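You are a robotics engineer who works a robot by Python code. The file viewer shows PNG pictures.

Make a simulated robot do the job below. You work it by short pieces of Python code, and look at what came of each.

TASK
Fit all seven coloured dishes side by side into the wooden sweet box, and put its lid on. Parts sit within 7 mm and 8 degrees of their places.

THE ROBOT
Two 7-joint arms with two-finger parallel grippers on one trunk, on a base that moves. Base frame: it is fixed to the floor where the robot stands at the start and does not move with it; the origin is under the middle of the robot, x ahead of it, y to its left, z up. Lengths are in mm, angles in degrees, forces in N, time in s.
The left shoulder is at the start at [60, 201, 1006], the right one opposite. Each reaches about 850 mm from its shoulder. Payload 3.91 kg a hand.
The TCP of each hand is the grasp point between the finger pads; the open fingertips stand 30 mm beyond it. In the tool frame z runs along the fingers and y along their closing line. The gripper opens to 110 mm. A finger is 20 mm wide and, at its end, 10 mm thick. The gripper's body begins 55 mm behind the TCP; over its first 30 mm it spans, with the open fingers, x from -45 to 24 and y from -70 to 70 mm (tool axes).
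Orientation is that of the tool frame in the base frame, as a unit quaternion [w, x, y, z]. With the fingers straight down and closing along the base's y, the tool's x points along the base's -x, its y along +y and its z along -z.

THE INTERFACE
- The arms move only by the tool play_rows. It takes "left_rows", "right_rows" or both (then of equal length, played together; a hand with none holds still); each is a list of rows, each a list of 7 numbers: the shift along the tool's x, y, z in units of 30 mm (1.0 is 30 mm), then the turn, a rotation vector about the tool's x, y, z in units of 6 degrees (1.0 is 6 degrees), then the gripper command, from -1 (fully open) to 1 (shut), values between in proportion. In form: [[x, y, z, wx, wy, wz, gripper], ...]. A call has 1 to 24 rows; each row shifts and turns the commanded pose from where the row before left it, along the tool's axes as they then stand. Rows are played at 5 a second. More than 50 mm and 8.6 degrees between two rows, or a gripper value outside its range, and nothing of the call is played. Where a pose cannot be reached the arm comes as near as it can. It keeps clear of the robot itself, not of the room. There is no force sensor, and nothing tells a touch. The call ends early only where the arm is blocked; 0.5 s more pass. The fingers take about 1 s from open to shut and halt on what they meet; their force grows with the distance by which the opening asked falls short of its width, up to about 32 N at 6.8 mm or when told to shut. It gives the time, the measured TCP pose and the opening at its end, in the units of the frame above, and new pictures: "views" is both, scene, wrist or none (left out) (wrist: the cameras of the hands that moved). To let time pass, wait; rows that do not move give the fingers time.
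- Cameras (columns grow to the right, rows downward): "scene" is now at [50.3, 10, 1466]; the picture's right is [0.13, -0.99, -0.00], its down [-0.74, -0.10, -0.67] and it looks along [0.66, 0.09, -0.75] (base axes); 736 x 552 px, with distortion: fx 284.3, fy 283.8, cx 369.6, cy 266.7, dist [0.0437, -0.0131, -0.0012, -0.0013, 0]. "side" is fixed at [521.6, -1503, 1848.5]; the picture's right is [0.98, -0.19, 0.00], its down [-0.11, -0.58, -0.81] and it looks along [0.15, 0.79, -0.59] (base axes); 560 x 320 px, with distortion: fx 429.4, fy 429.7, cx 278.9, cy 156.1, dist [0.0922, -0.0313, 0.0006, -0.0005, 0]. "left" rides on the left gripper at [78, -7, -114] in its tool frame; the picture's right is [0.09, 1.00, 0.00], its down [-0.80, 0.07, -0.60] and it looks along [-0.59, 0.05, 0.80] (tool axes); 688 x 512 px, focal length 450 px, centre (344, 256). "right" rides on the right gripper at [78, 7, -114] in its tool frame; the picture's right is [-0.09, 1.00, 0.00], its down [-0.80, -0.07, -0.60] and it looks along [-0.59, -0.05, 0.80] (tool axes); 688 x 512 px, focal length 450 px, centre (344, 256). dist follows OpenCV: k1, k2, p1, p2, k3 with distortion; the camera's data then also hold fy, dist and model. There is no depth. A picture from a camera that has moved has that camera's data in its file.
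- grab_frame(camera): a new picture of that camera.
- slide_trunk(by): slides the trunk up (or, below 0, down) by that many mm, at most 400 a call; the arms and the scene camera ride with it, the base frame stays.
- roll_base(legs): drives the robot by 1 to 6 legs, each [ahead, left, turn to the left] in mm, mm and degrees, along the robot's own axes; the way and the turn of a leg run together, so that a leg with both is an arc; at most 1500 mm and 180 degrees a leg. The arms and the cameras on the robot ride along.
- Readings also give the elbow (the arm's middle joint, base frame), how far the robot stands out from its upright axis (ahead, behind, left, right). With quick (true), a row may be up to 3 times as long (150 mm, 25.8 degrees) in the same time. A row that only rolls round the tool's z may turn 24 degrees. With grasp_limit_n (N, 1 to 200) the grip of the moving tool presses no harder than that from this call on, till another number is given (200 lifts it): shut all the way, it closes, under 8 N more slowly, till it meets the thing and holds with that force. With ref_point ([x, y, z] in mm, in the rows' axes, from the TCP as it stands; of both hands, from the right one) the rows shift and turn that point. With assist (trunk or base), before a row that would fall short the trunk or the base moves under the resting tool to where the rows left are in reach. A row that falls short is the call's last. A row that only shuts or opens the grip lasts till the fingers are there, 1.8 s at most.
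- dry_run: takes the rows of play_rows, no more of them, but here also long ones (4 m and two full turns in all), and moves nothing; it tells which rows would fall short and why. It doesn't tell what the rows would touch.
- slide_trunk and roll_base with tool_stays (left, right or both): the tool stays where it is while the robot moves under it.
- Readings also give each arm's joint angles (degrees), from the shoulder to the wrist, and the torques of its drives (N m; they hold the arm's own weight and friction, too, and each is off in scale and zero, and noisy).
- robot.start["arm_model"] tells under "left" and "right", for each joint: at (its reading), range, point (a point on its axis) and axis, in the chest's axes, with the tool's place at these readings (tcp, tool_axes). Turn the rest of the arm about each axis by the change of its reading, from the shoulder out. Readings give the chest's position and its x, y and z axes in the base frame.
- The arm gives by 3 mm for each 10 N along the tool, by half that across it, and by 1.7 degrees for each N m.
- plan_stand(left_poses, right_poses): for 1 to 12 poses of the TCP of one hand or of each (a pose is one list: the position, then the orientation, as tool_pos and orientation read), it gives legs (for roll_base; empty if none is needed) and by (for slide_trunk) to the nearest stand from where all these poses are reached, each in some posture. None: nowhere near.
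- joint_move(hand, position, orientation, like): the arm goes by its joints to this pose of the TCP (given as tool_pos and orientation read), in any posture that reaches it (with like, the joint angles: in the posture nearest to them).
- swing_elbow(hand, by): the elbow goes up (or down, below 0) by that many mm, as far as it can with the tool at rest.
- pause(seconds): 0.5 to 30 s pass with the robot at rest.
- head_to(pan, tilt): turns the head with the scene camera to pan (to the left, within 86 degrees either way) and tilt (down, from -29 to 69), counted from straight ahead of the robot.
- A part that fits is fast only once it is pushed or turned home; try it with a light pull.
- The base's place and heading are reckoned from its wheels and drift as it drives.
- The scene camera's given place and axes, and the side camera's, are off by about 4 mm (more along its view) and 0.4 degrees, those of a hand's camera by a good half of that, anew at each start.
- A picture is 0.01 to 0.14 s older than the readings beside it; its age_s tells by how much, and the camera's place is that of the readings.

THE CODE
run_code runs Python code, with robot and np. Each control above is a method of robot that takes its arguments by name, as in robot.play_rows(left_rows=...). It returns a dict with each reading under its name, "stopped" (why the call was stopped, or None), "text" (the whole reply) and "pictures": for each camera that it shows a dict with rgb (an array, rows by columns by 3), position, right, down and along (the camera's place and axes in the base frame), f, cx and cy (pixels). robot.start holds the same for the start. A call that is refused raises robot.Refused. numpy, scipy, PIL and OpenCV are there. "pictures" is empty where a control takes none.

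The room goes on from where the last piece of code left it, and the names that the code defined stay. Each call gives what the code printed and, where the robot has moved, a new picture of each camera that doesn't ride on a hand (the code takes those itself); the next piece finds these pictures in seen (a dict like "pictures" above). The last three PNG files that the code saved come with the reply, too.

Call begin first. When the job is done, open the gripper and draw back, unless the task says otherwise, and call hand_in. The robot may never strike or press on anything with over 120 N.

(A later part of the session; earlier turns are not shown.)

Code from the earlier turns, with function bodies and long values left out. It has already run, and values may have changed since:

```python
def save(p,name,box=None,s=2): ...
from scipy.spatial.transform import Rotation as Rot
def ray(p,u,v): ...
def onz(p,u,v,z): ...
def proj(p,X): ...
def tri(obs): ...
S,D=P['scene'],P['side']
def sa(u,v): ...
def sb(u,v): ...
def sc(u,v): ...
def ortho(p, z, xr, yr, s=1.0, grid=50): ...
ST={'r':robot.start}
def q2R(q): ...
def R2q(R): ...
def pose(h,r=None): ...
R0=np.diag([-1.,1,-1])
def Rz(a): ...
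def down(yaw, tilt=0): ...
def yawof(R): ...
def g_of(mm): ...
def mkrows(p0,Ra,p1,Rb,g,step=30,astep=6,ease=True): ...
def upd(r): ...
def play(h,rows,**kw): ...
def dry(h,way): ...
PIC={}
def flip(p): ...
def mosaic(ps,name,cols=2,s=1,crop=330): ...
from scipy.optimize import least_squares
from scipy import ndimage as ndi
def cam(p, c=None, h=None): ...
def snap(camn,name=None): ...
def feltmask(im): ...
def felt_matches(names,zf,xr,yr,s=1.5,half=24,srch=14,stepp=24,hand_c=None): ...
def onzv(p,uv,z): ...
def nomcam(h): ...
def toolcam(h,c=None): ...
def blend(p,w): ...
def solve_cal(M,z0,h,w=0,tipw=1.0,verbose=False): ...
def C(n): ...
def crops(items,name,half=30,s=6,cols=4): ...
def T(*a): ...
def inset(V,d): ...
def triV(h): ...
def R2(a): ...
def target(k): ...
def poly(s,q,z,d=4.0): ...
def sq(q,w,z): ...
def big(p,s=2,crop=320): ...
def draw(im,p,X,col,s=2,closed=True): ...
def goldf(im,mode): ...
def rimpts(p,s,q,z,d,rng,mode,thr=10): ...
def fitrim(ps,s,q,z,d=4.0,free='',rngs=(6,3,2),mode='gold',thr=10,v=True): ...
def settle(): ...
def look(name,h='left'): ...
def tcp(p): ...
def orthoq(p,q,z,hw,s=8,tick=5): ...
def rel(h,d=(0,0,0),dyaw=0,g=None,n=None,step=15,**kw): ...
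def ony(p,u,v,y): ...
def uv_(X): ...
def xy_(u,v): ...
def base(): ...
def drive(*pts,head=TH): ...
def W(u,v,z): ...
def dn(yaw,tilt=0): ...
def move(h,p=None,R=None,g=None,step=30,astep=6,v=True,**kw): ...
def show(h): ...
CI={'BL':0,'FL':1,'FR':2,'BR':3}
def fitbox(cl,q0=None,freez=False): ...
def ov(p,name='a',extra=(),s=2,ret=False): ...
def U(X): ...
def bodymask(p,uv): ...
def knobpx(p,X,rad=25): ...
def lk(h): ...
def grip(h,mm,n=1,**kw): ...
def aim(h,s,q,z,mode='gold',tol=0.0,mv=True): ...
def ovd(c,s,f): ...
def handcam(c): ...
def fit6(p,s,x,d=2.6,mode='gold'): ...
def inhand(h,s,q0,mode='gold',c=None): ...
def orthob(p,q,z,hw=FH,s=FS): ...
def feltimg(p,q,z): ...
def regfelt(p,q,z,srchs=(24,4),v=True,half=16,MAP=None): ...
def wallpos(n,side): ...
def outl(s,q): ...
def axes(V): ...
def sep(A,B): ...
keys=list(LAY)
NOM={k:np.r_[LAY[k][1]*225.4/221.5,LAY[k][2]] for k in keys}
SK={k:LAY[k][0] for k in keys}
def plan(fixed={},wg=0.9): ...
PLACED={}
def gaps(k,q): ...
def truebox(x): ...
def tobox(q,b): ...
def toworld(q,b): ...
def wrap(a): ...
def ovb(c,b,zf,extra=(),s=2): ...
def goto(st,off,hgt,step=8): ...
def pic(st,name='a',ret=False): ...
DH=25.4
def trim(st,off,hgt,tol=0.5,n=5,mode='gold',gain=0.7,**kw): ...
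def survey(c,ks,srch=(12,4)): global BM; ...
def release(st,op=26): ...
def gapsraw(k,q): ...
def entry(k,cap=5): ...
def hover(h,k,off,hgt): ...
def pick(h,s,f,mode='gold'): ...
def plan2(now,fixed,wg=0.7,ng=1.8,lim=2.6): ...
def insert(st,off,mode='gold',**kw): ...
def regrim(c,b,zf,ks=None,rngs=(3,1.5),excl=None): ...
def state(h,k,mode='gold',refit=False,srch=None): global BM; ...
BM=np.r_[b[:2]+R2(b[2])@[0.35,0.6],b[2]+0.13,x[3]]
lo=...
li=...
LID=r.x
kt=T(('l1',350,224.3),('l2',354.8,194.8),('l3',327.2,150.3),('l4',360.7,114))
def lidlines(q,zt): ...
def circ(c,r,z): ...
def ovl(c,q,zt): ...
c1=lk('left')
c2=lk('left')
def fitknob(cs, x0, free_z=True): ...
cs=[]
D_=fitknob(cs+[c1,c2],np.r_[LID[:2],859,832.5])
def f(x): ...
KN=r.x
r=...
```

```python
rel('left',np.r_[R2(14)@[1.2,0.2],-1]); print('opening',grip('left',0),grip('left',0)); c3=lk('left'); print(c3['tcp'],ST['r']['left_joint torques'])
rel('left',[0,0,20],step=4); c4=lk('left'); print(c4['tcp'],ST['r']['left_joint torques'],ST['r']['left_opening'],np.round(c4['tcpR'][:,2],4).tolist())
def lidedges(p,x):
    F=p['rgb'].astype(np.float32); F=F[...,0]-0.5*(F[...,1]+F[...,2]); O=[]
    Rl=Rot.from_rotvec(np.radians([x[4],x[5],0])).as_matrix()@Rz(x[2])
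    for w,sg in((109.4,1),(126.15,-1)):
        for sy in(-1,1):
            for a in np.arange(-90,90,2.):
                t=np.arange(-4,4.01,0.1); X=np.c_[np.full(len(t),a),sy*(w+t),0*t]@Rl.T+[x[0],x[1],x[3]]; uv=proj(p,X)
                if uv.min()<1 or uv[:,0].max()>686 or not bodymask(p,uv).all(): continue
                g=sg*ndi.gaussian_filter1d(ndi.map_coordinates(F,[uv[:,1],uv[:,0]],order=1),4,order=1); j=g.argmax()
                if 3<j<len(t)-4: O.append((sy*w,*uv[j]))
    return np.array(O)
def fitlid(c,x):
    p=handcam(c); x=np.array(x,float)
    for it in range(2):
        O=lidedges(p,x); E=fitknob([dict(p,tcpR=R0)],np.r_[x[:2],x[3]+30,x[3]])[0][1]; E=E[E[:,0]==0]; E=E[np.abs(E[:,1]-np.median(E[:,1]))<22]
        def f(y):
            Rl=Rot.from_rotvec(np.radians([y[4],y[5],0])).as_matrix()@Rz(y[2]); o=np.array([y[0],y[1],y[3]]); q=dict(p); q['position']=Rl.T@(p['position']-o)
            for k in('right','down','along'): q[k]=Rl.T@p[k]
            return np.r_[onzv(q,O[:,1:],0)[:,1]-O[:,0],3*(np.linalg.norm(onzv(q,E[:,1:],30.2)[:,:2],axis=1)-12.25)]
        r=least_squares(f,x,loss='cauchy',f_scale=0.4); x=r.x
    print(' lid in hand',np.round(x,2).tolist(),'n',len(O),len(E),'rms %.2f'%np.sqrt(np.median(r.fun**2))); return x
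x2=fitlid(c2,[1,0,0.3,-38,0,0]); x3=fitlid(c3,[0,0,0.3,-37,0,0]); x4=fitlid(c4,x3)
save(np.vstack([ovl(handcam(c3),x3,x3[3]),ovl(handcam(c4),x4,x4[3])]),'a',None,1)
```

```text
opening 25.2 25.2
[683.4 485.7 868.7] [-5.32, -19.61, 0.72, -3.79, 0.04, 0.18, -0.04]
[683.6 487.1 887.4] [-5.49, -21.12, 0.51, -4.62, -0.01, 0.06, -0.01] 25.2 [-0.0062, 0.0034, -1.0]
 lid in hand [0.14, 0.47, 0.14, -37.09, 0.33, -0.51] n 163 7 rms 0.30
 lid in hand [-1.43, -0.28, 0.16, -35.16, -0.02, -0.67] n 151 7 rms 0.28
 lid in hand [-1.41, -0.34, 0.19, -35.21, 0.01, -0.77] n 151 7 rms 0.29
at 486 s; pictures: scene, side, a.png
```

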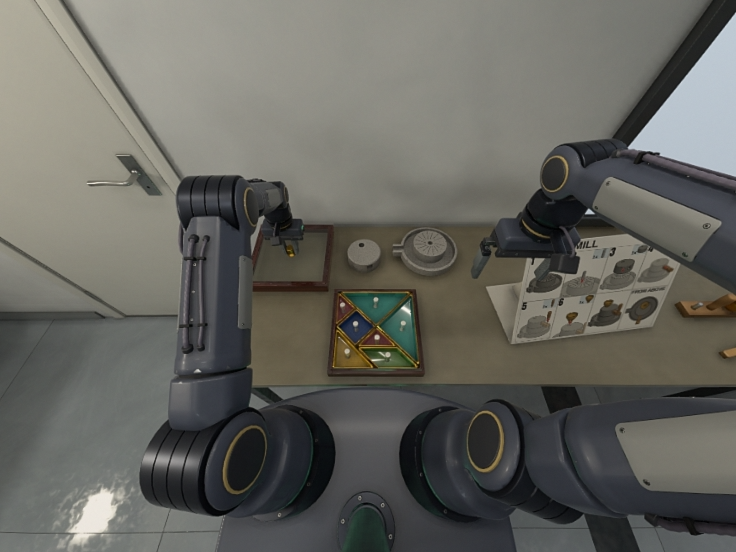

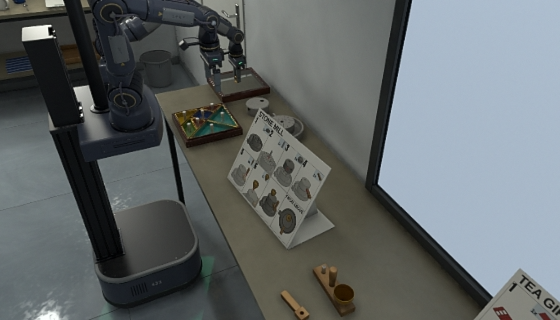

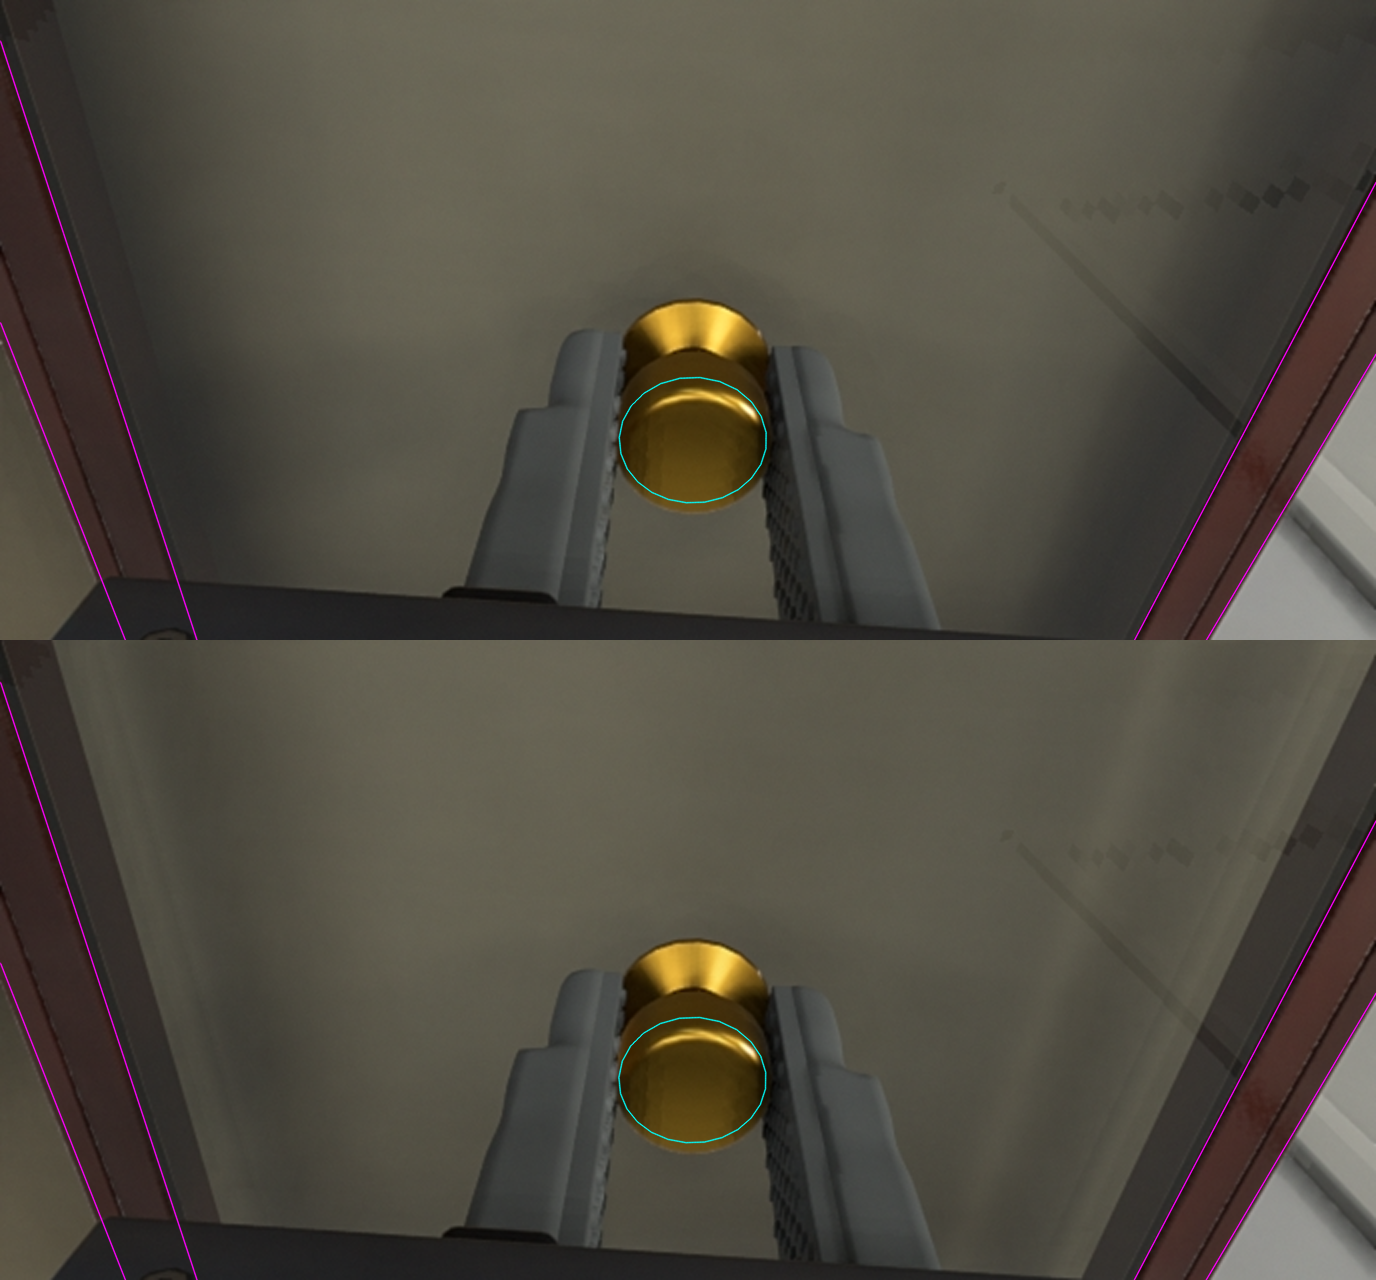

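```python
LH=np.array([-0.3,-0.2,0.2,-35.8]); 
move('left',[LID[0]-5,LID[1],975],down(14),step=15,v=False)
b=truebox(BM)
move('left',[b[0],b[1],972],down(b[2]-0.2),step=22)
def lstate():
    global BM
    c=lk('left'); x=regrim(c,truebox(BM),BM[3],rngs=(3.5,2,1.5)); b=x[:3]
    BM=np.r_[b[:2]+R2(b[2])@[0.35,0.6],b[2]+0.13,x[3]]
    Rw=c['tcpR']@R0; X=c['tcp']+Rw@[LH[0],LH[1],LH[3]-31]; e=Rw@np.r_[R2(LH[2])[:,0],0]; a=np.degrees(np.arctan2(e[1],e[0]))
    q=tobox([X[0],X[1],a],b); hgt=X[2]-x[3]-20.7
    print(' lid off',np.round(q,2).tolist(),'above seat %.1f'%hgt,'axis',np.round(c['tcpR'][:,2],4).tolist(),ST['r']['left_joint torques']); return dict(c=c,q=q,hgt=hgt,b=b,zf=x[3])
def lpic(st): return ovb(st['c'],st['b'],st['zf'],[(poly(SK[j],toworld(q,st['b']),st['zf']+DH,2.6),(255,255,255)) for j,q in PLACED.items()])
def lgo(st,hgt,step=6,gain=1): rel('left',np.r_[-gain*R2(st['b'][2])@st['q'][:2],hgt-st['hgt']],-st['q'][2],step=step)
st=lstate(); fitlid(st['c'],x4); lgo(st,35,10); st=lstate(); save(lpic(st),'a',None,1)
```

```text
left uvz [ 134.3 -399.5  971.3] yaw 0.1 z [0.0, -0.004, -1.0] open 25.2 q [-54.1, 48.6, -24.4, 109.2, 3.4, 36.8, 32.7] elb [ -26.8 -296.8 1430. ]
 rims n 432 of 434 rms 0.11 box [506.95, 163.96, 13.85, 812.45]
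 lid off [-0.07, 1.15, 0.04] above seat 71.3 axis [0.0006, -0.0044, -1.0] [-2.77, -14.34, 0.45, -3.6, 0.0, 0.06, -0.04]
 lid in hand [2.67, 0.27, 0.13, -34.86, -0.3, -0.38] n 151 7 rms 0.32
 rims n 373 of 374 rms 0.12 box [506.54, 164.13, 13.82, 814.12]
 lid off [-0.74, -0.41, 0.07] above seat 35.1 axis [0.0001, -0.0042, -1.0] [-2.95, -15.14, 0.48, -3.09, 0.01, 0.07, 0.0]
at 494 s; pictures: scene, side, a.png
```

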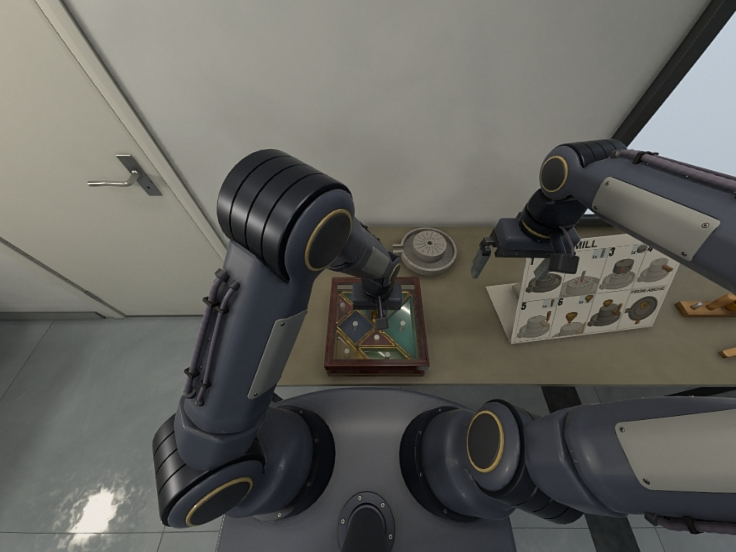

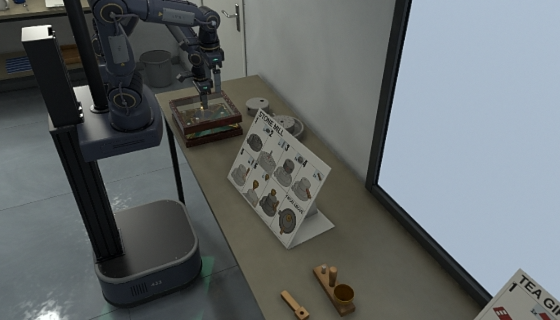

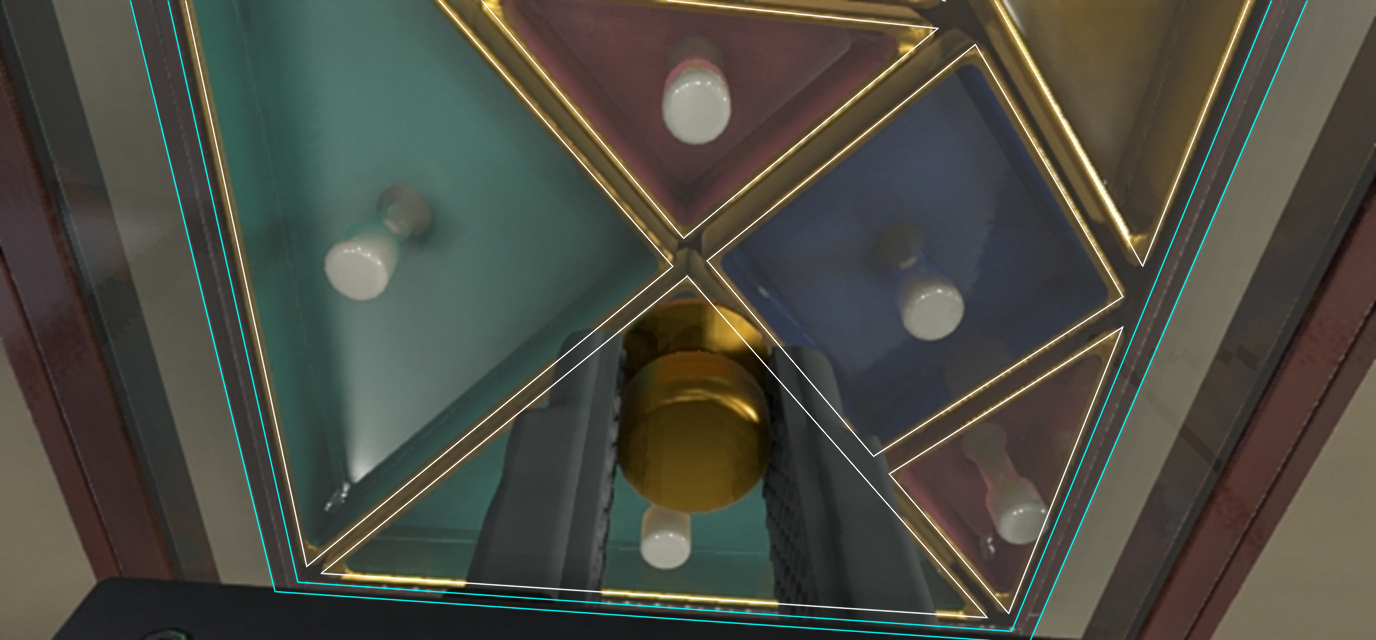

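```python
lgo(st,13,6); st=lstate()
for i in range(2):
    if np.abs(st['q'][:2]).max()>0.9: lgo(st,12,3,0.7); st=lstate()
lgo(st,4,2.5,0.5); st=lstate(); im=lpic(st)
save(im,'a',None,1)
```

```text
rims n 263 of 268 rms 0.11 box [507.58, 162.5, 13.68, 813.08]
 lid off [-0.31, 0.67, 0.19] above seat 12.6 axis [-0.0006, -0.0042, -1.0] [-3.02, -15.3, 0.47, -2.8, 0.01, 0.06, -0.02]
 rims n 257 of 261 rms 0.11 box [506.85, 163.43, 13.69, 812.52]
 lid off [0.55, -0.07, 0.2] above seat 5.0 axis [0.0005, -0.0052, -1.0] [-3.08, -15.89, 0.46, -2.62, 0.0, 0.08, -0.01]
at 499 s; pictures: scene, side, a.png
```

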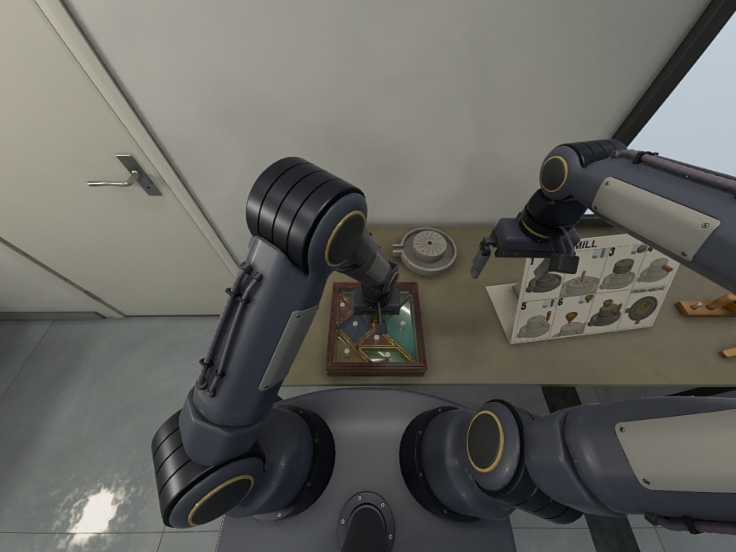

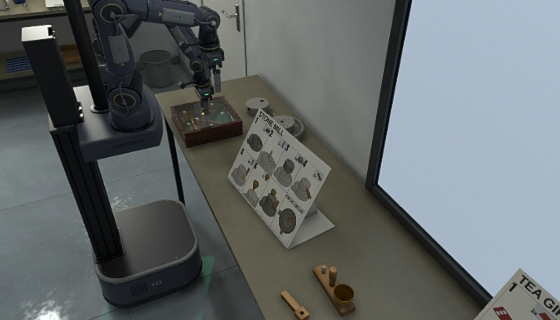

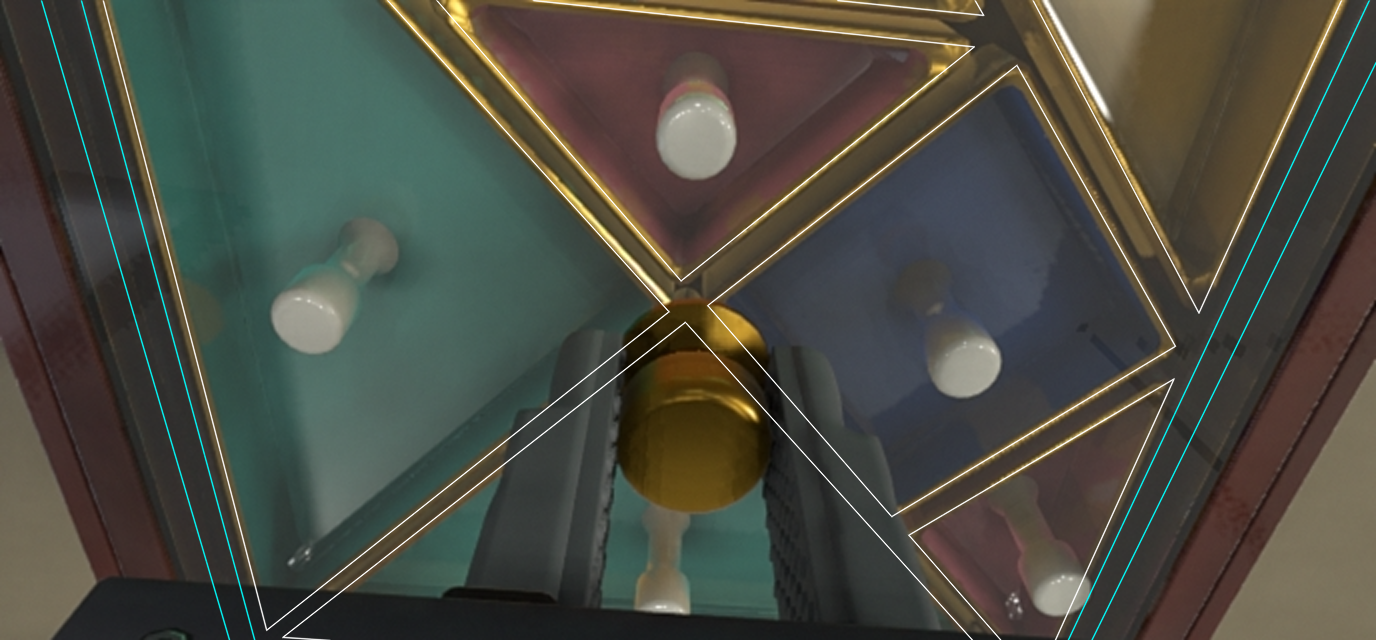

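```python
lgo(st,1,2,0.5); st=lstate()
rel('left',[0,0,-2.5],step=1.5); st=lstate()
rel('left',[0,0,-2.5],step=1.5); st=lstate(); save(lpic(st),'a',None,1)
```

```text
rims n 256 of 260 rms 0.11 box [507.07, 163.64, 13.77, 812.45]
 lid off [1.01, -0.3, -0.24] above seat 1.4 axis [-0.0007, -0.0005, -1.0] [-2.74, -14.91, 0.36, -2.17, -0.04, 0.04, -0.08]
 rims n 255 of 264 rms 0.11 box [506.44, 163.83, 13.76, 813.2]
 lid off [1.15, -0.36, -0.22] above seat 1.3 axis [0.0028, 0.0004, -1.0] [-2.4, -11.67, 0.92, -1.07, 0.1, 0.23, -0.04]
 rims n 253 of 263 rms 0.09 box [506.49, 163.84, 13.75, 813.18]
 lid off [1.1, -0.42, -0.22] above seat 1.3 axis [0.0026, -0.0002, -1.0] [-1.74, -10.16, 0.62, -1.52, 0.01, -0.32, -0.06]
at 502 s; pictures: scene, side, a.png
```

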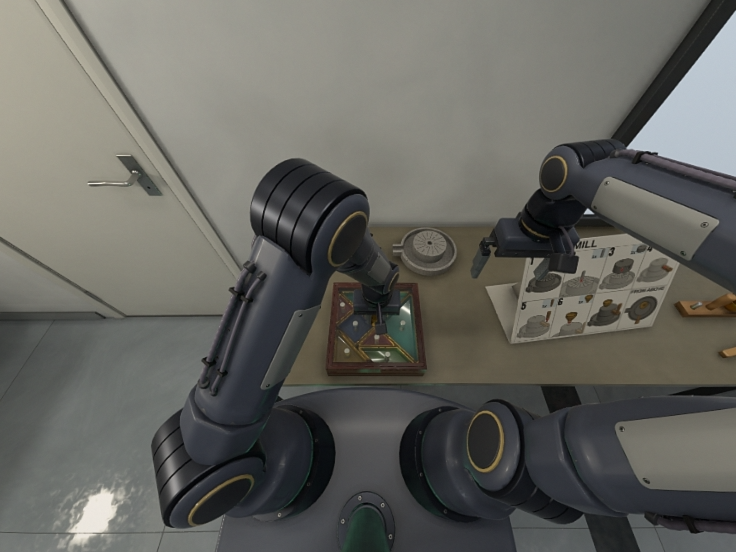

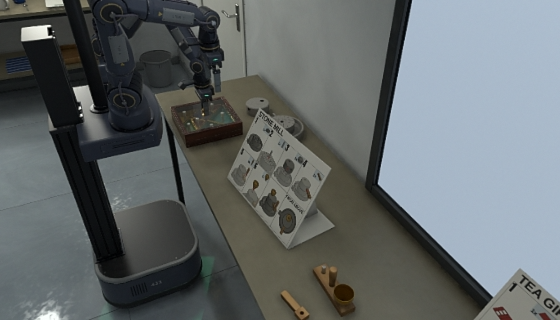

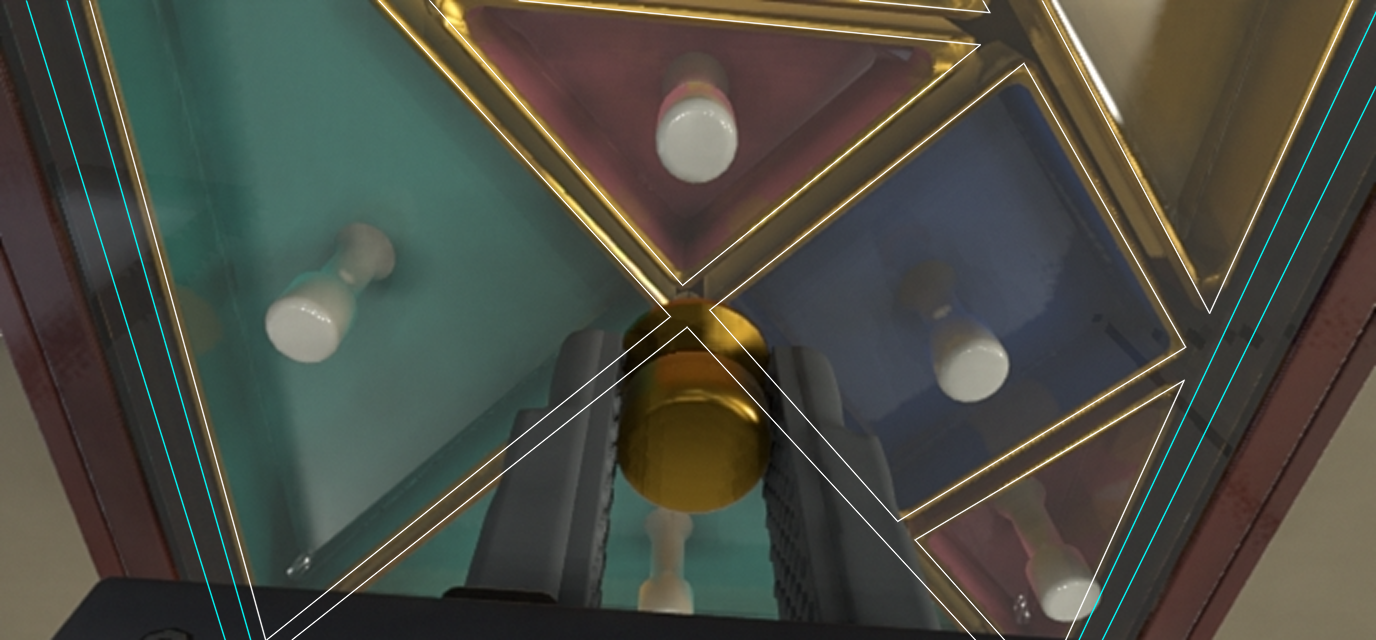

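```python
rel('left',[0,0,4],step=2); grip('left',44,2); rel('left',[0,0,40],step=10)
move('left',W(135,-400,1000),dn(0),step=25,g=-1,v=False)
move('left',W(115,-402,1110),dn(0,-15)); cT=lk('left')
x=regrim(cT,truebox(BM),BM[3],rngs=(3.5,2,1.5)); b=x[:3]
for k in keys:
    md='lum' if k=='M' else 'gold'
    f=fitrim([cT],SK[k],toworld(PLACED[k],b),x[3]+DH,2.6,rngs=(2,1.5),mode=md,v=False,thr=6); print(k,'from nominal',tobox(f,b)-NOM[k])
im0=big(cT)
for X,col in lidlines(b,x[3]+20.7+31): draw(im0,cT,X,col)
move('left',W(150,-200,1000),dn(-30),v=False)
move('left',W(140,-175,930),dn(-75,25),astep=5); cL=lk('left')
save(np.vstack([im0,big(cL)]),'a',None,1)
```

```text
left uvz [ 115.3 -401.9 1110.7] yaw -0.0 z [-0.252, -0.06, -0.966] open 109.5 q [-54.8, 36.8, -24.0, 95.5, 6.1, 74.1, 32.0] elb [ -56.  -243.7 1455.7]
 rims n 516 of 518 rms 0.10 box [507.47, 162.72, 13.94, 813.84]
L1 from nominal [ 1.  -0.8  0.3]
L2 from nominal [ 2.9 -0.8  0.1]
M from nominal [-0.2  0.1 -0.2]
Q from nominal [ 1.  -0.8 -0. ]
S1 from nominal [1.9 1.  0.2]
S2 from nominal [-0.2 -2.9 -0.3]
P from nominal [ 0.5 -2.3  0.2]
left uvz [ 138.5 -172.7  929.3] yaw -74.9 z [0.208, -0.368, -0.906] open 109.5 q [30.7, 32.5, 14.5, 124.8, -5.4, 18.6, -89.8] elb [ -17.7    5.8 1383. ]
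at 515 s; pictures: scene, side, a.png
```

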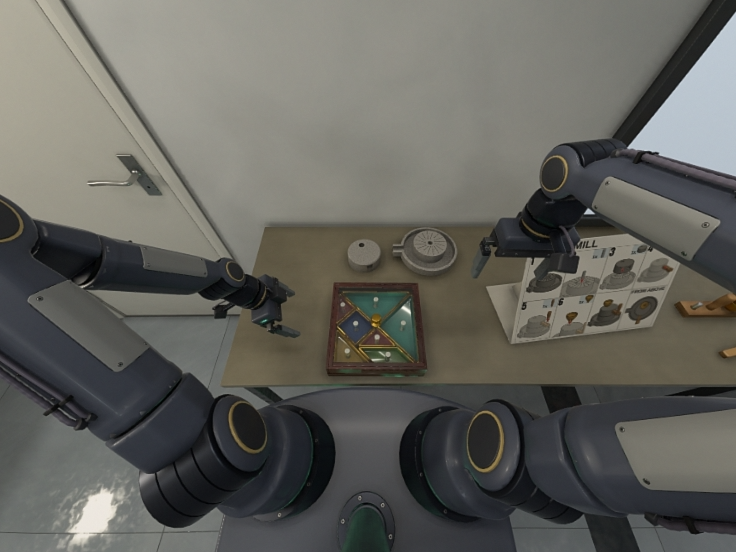

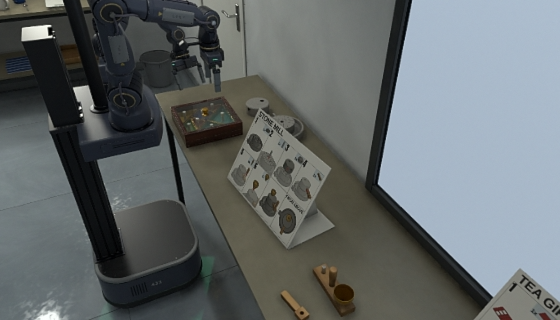

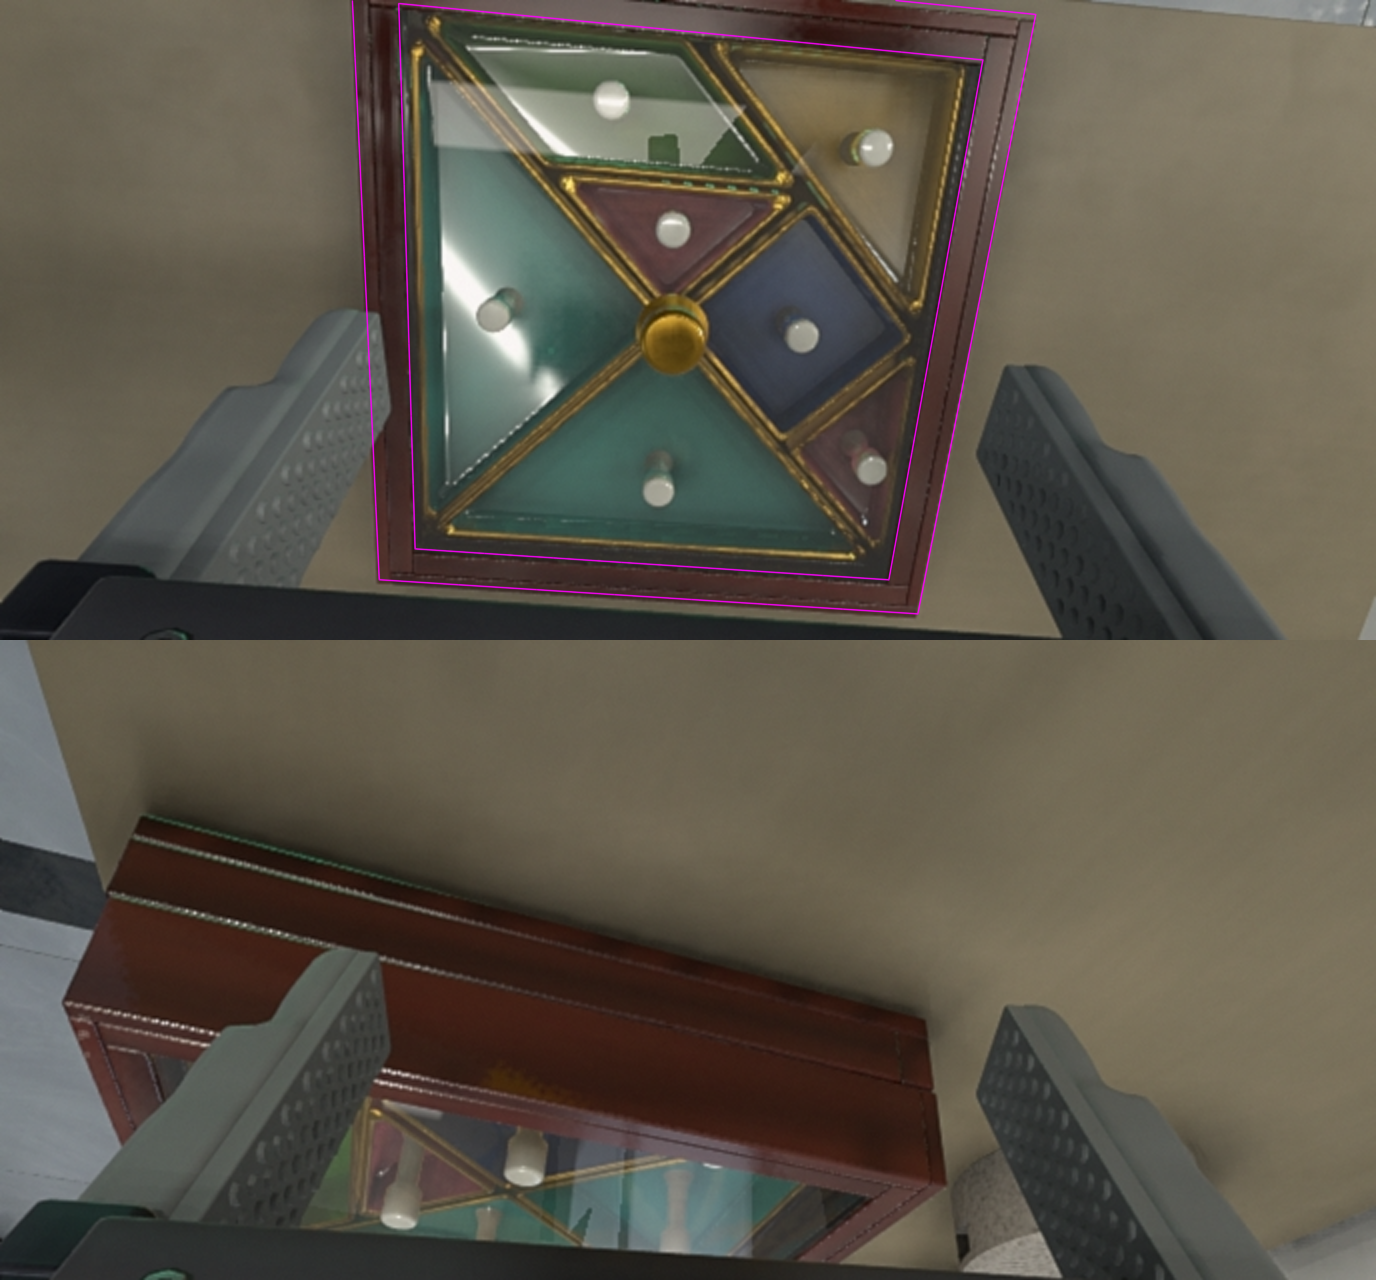

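```python
move('left',W(130,-160,1020),dn(-30),astep=5,v=False)
move('left',W(100,-110,1160),dn(0))
move('right',W(100,-600,1080),dn(30),v=False)
move('right',W(95,-605,960),dn(55,15),astep=5); cR=lk('right')
move('right',W(100,-600,1080),dn(30),v=False)
move('right',W(70,-650,1170),dn(0))
sd=robot.grab_frame(camera='side')['pictures']['side']
save(big(cR),'a',None,1)
save(np.vstack([D['rgb'][60:320,140:460],sd['rgb'][60:320,140:460]]),'b',None,2.5)
print('box from start',np.linalg.norm(b[:2]-[540,160]))
```

```text
left uvz [ 101.6 -106.9 1161. ] yaw -0.1 z [0.008, 0.003, -1.0] open 109.5 q [-26.6, -4.0, -23.9, 113.4, -22.8, 72.1, 10.1] elb [-194.8  -54.1 1458.5]
right uvz [  95.7 -605.6  959. ] yaw 55.2 z [0.09, 0.24, -0.967] open 109.8 q [26.9, 20.7, 15.3, 135.2, -37.3, 18.3, -34.9] elb [ -69.4 -741.2 1423. ]
right uvz [  70.2 -652.1 1170.1] yaw -0.0 z [0.0, -0.002, -1.0] open 109.8 q [14.7, -9.7, 16.0, 116.9, -18.2, 73.5, 6.3] elb [-229.2 -681.3 1462.7]
box from start 32.641030000310586
at 528 s; pictures: scene, side, a.png, b.png
```

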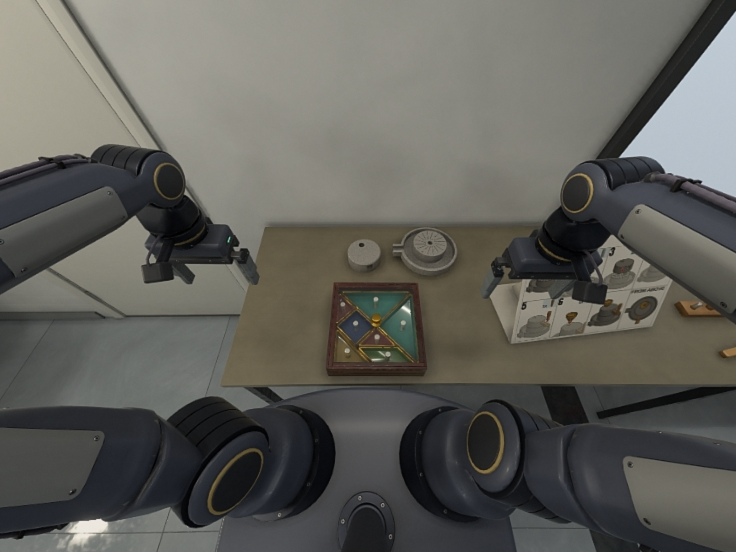

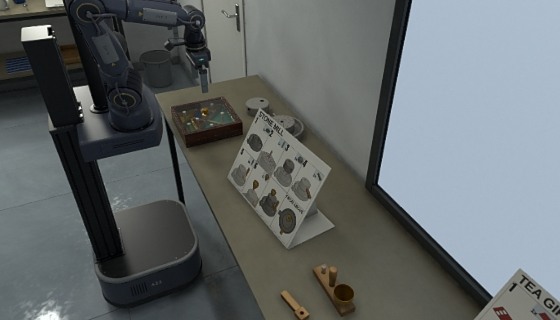

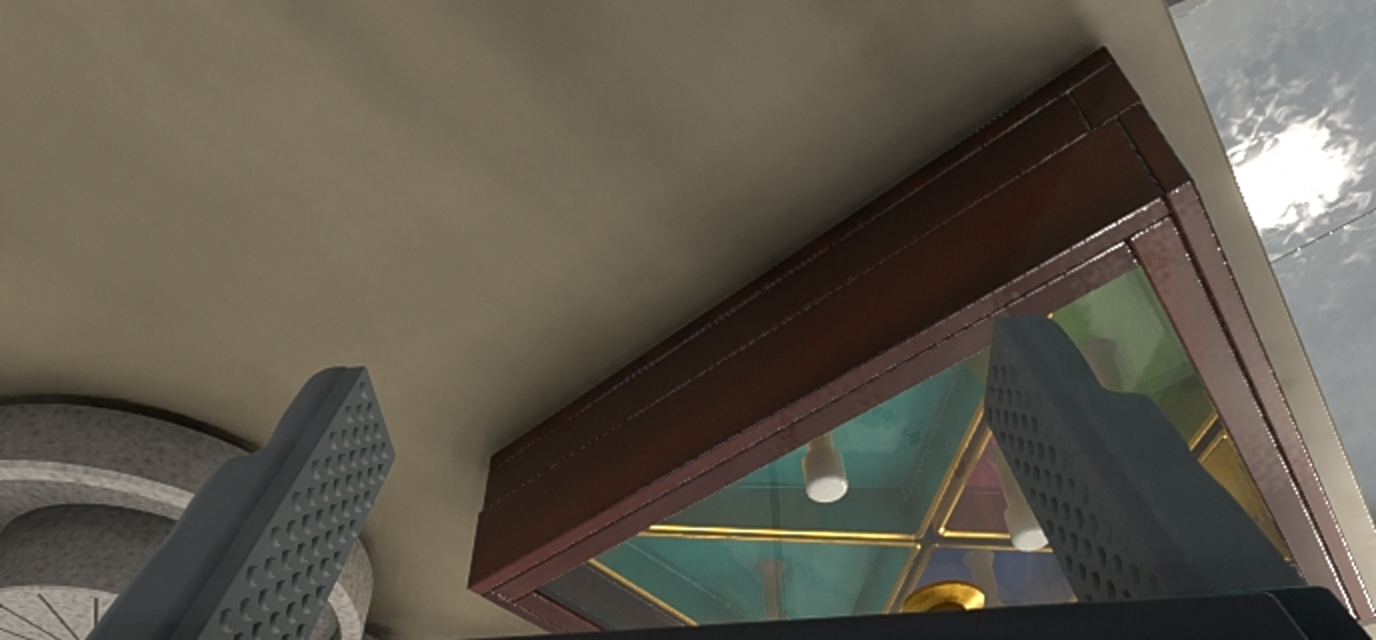

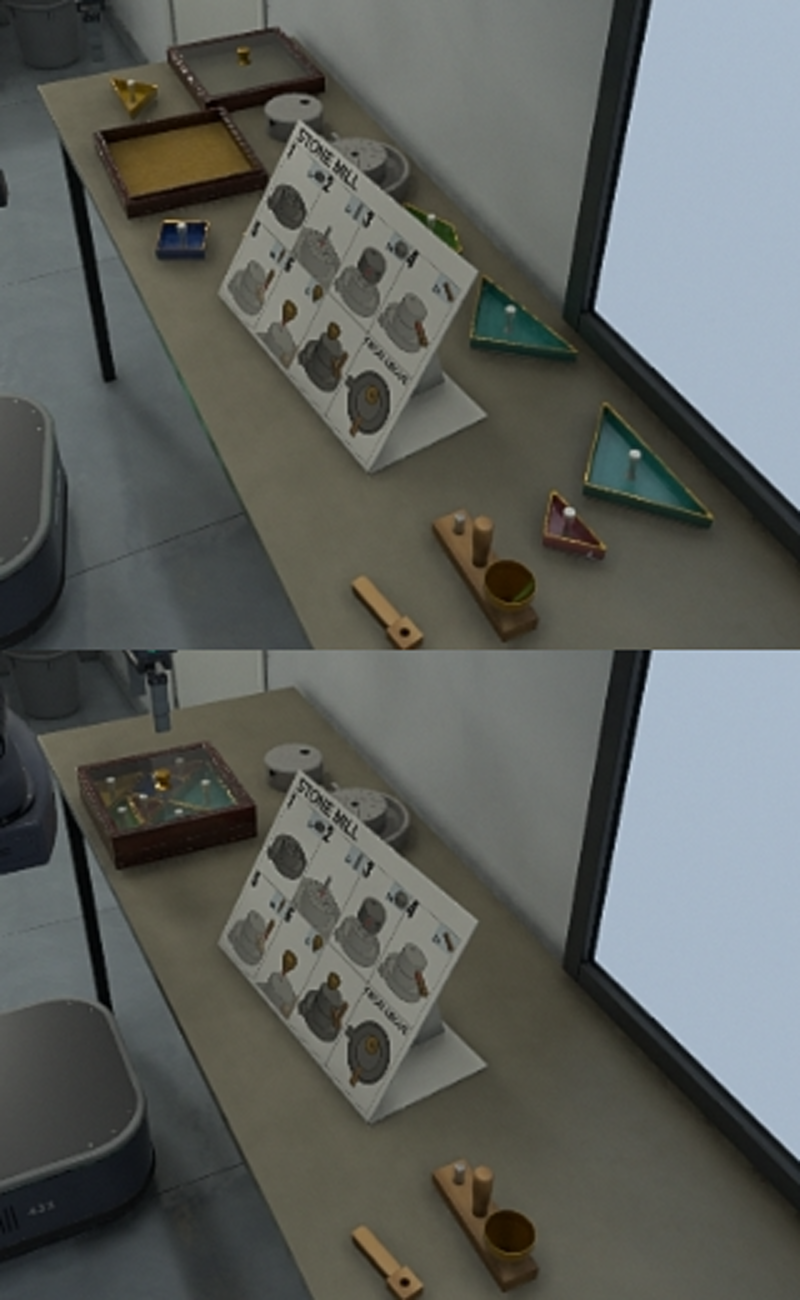

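Request:
hand_in()

```text
Handed in.
```

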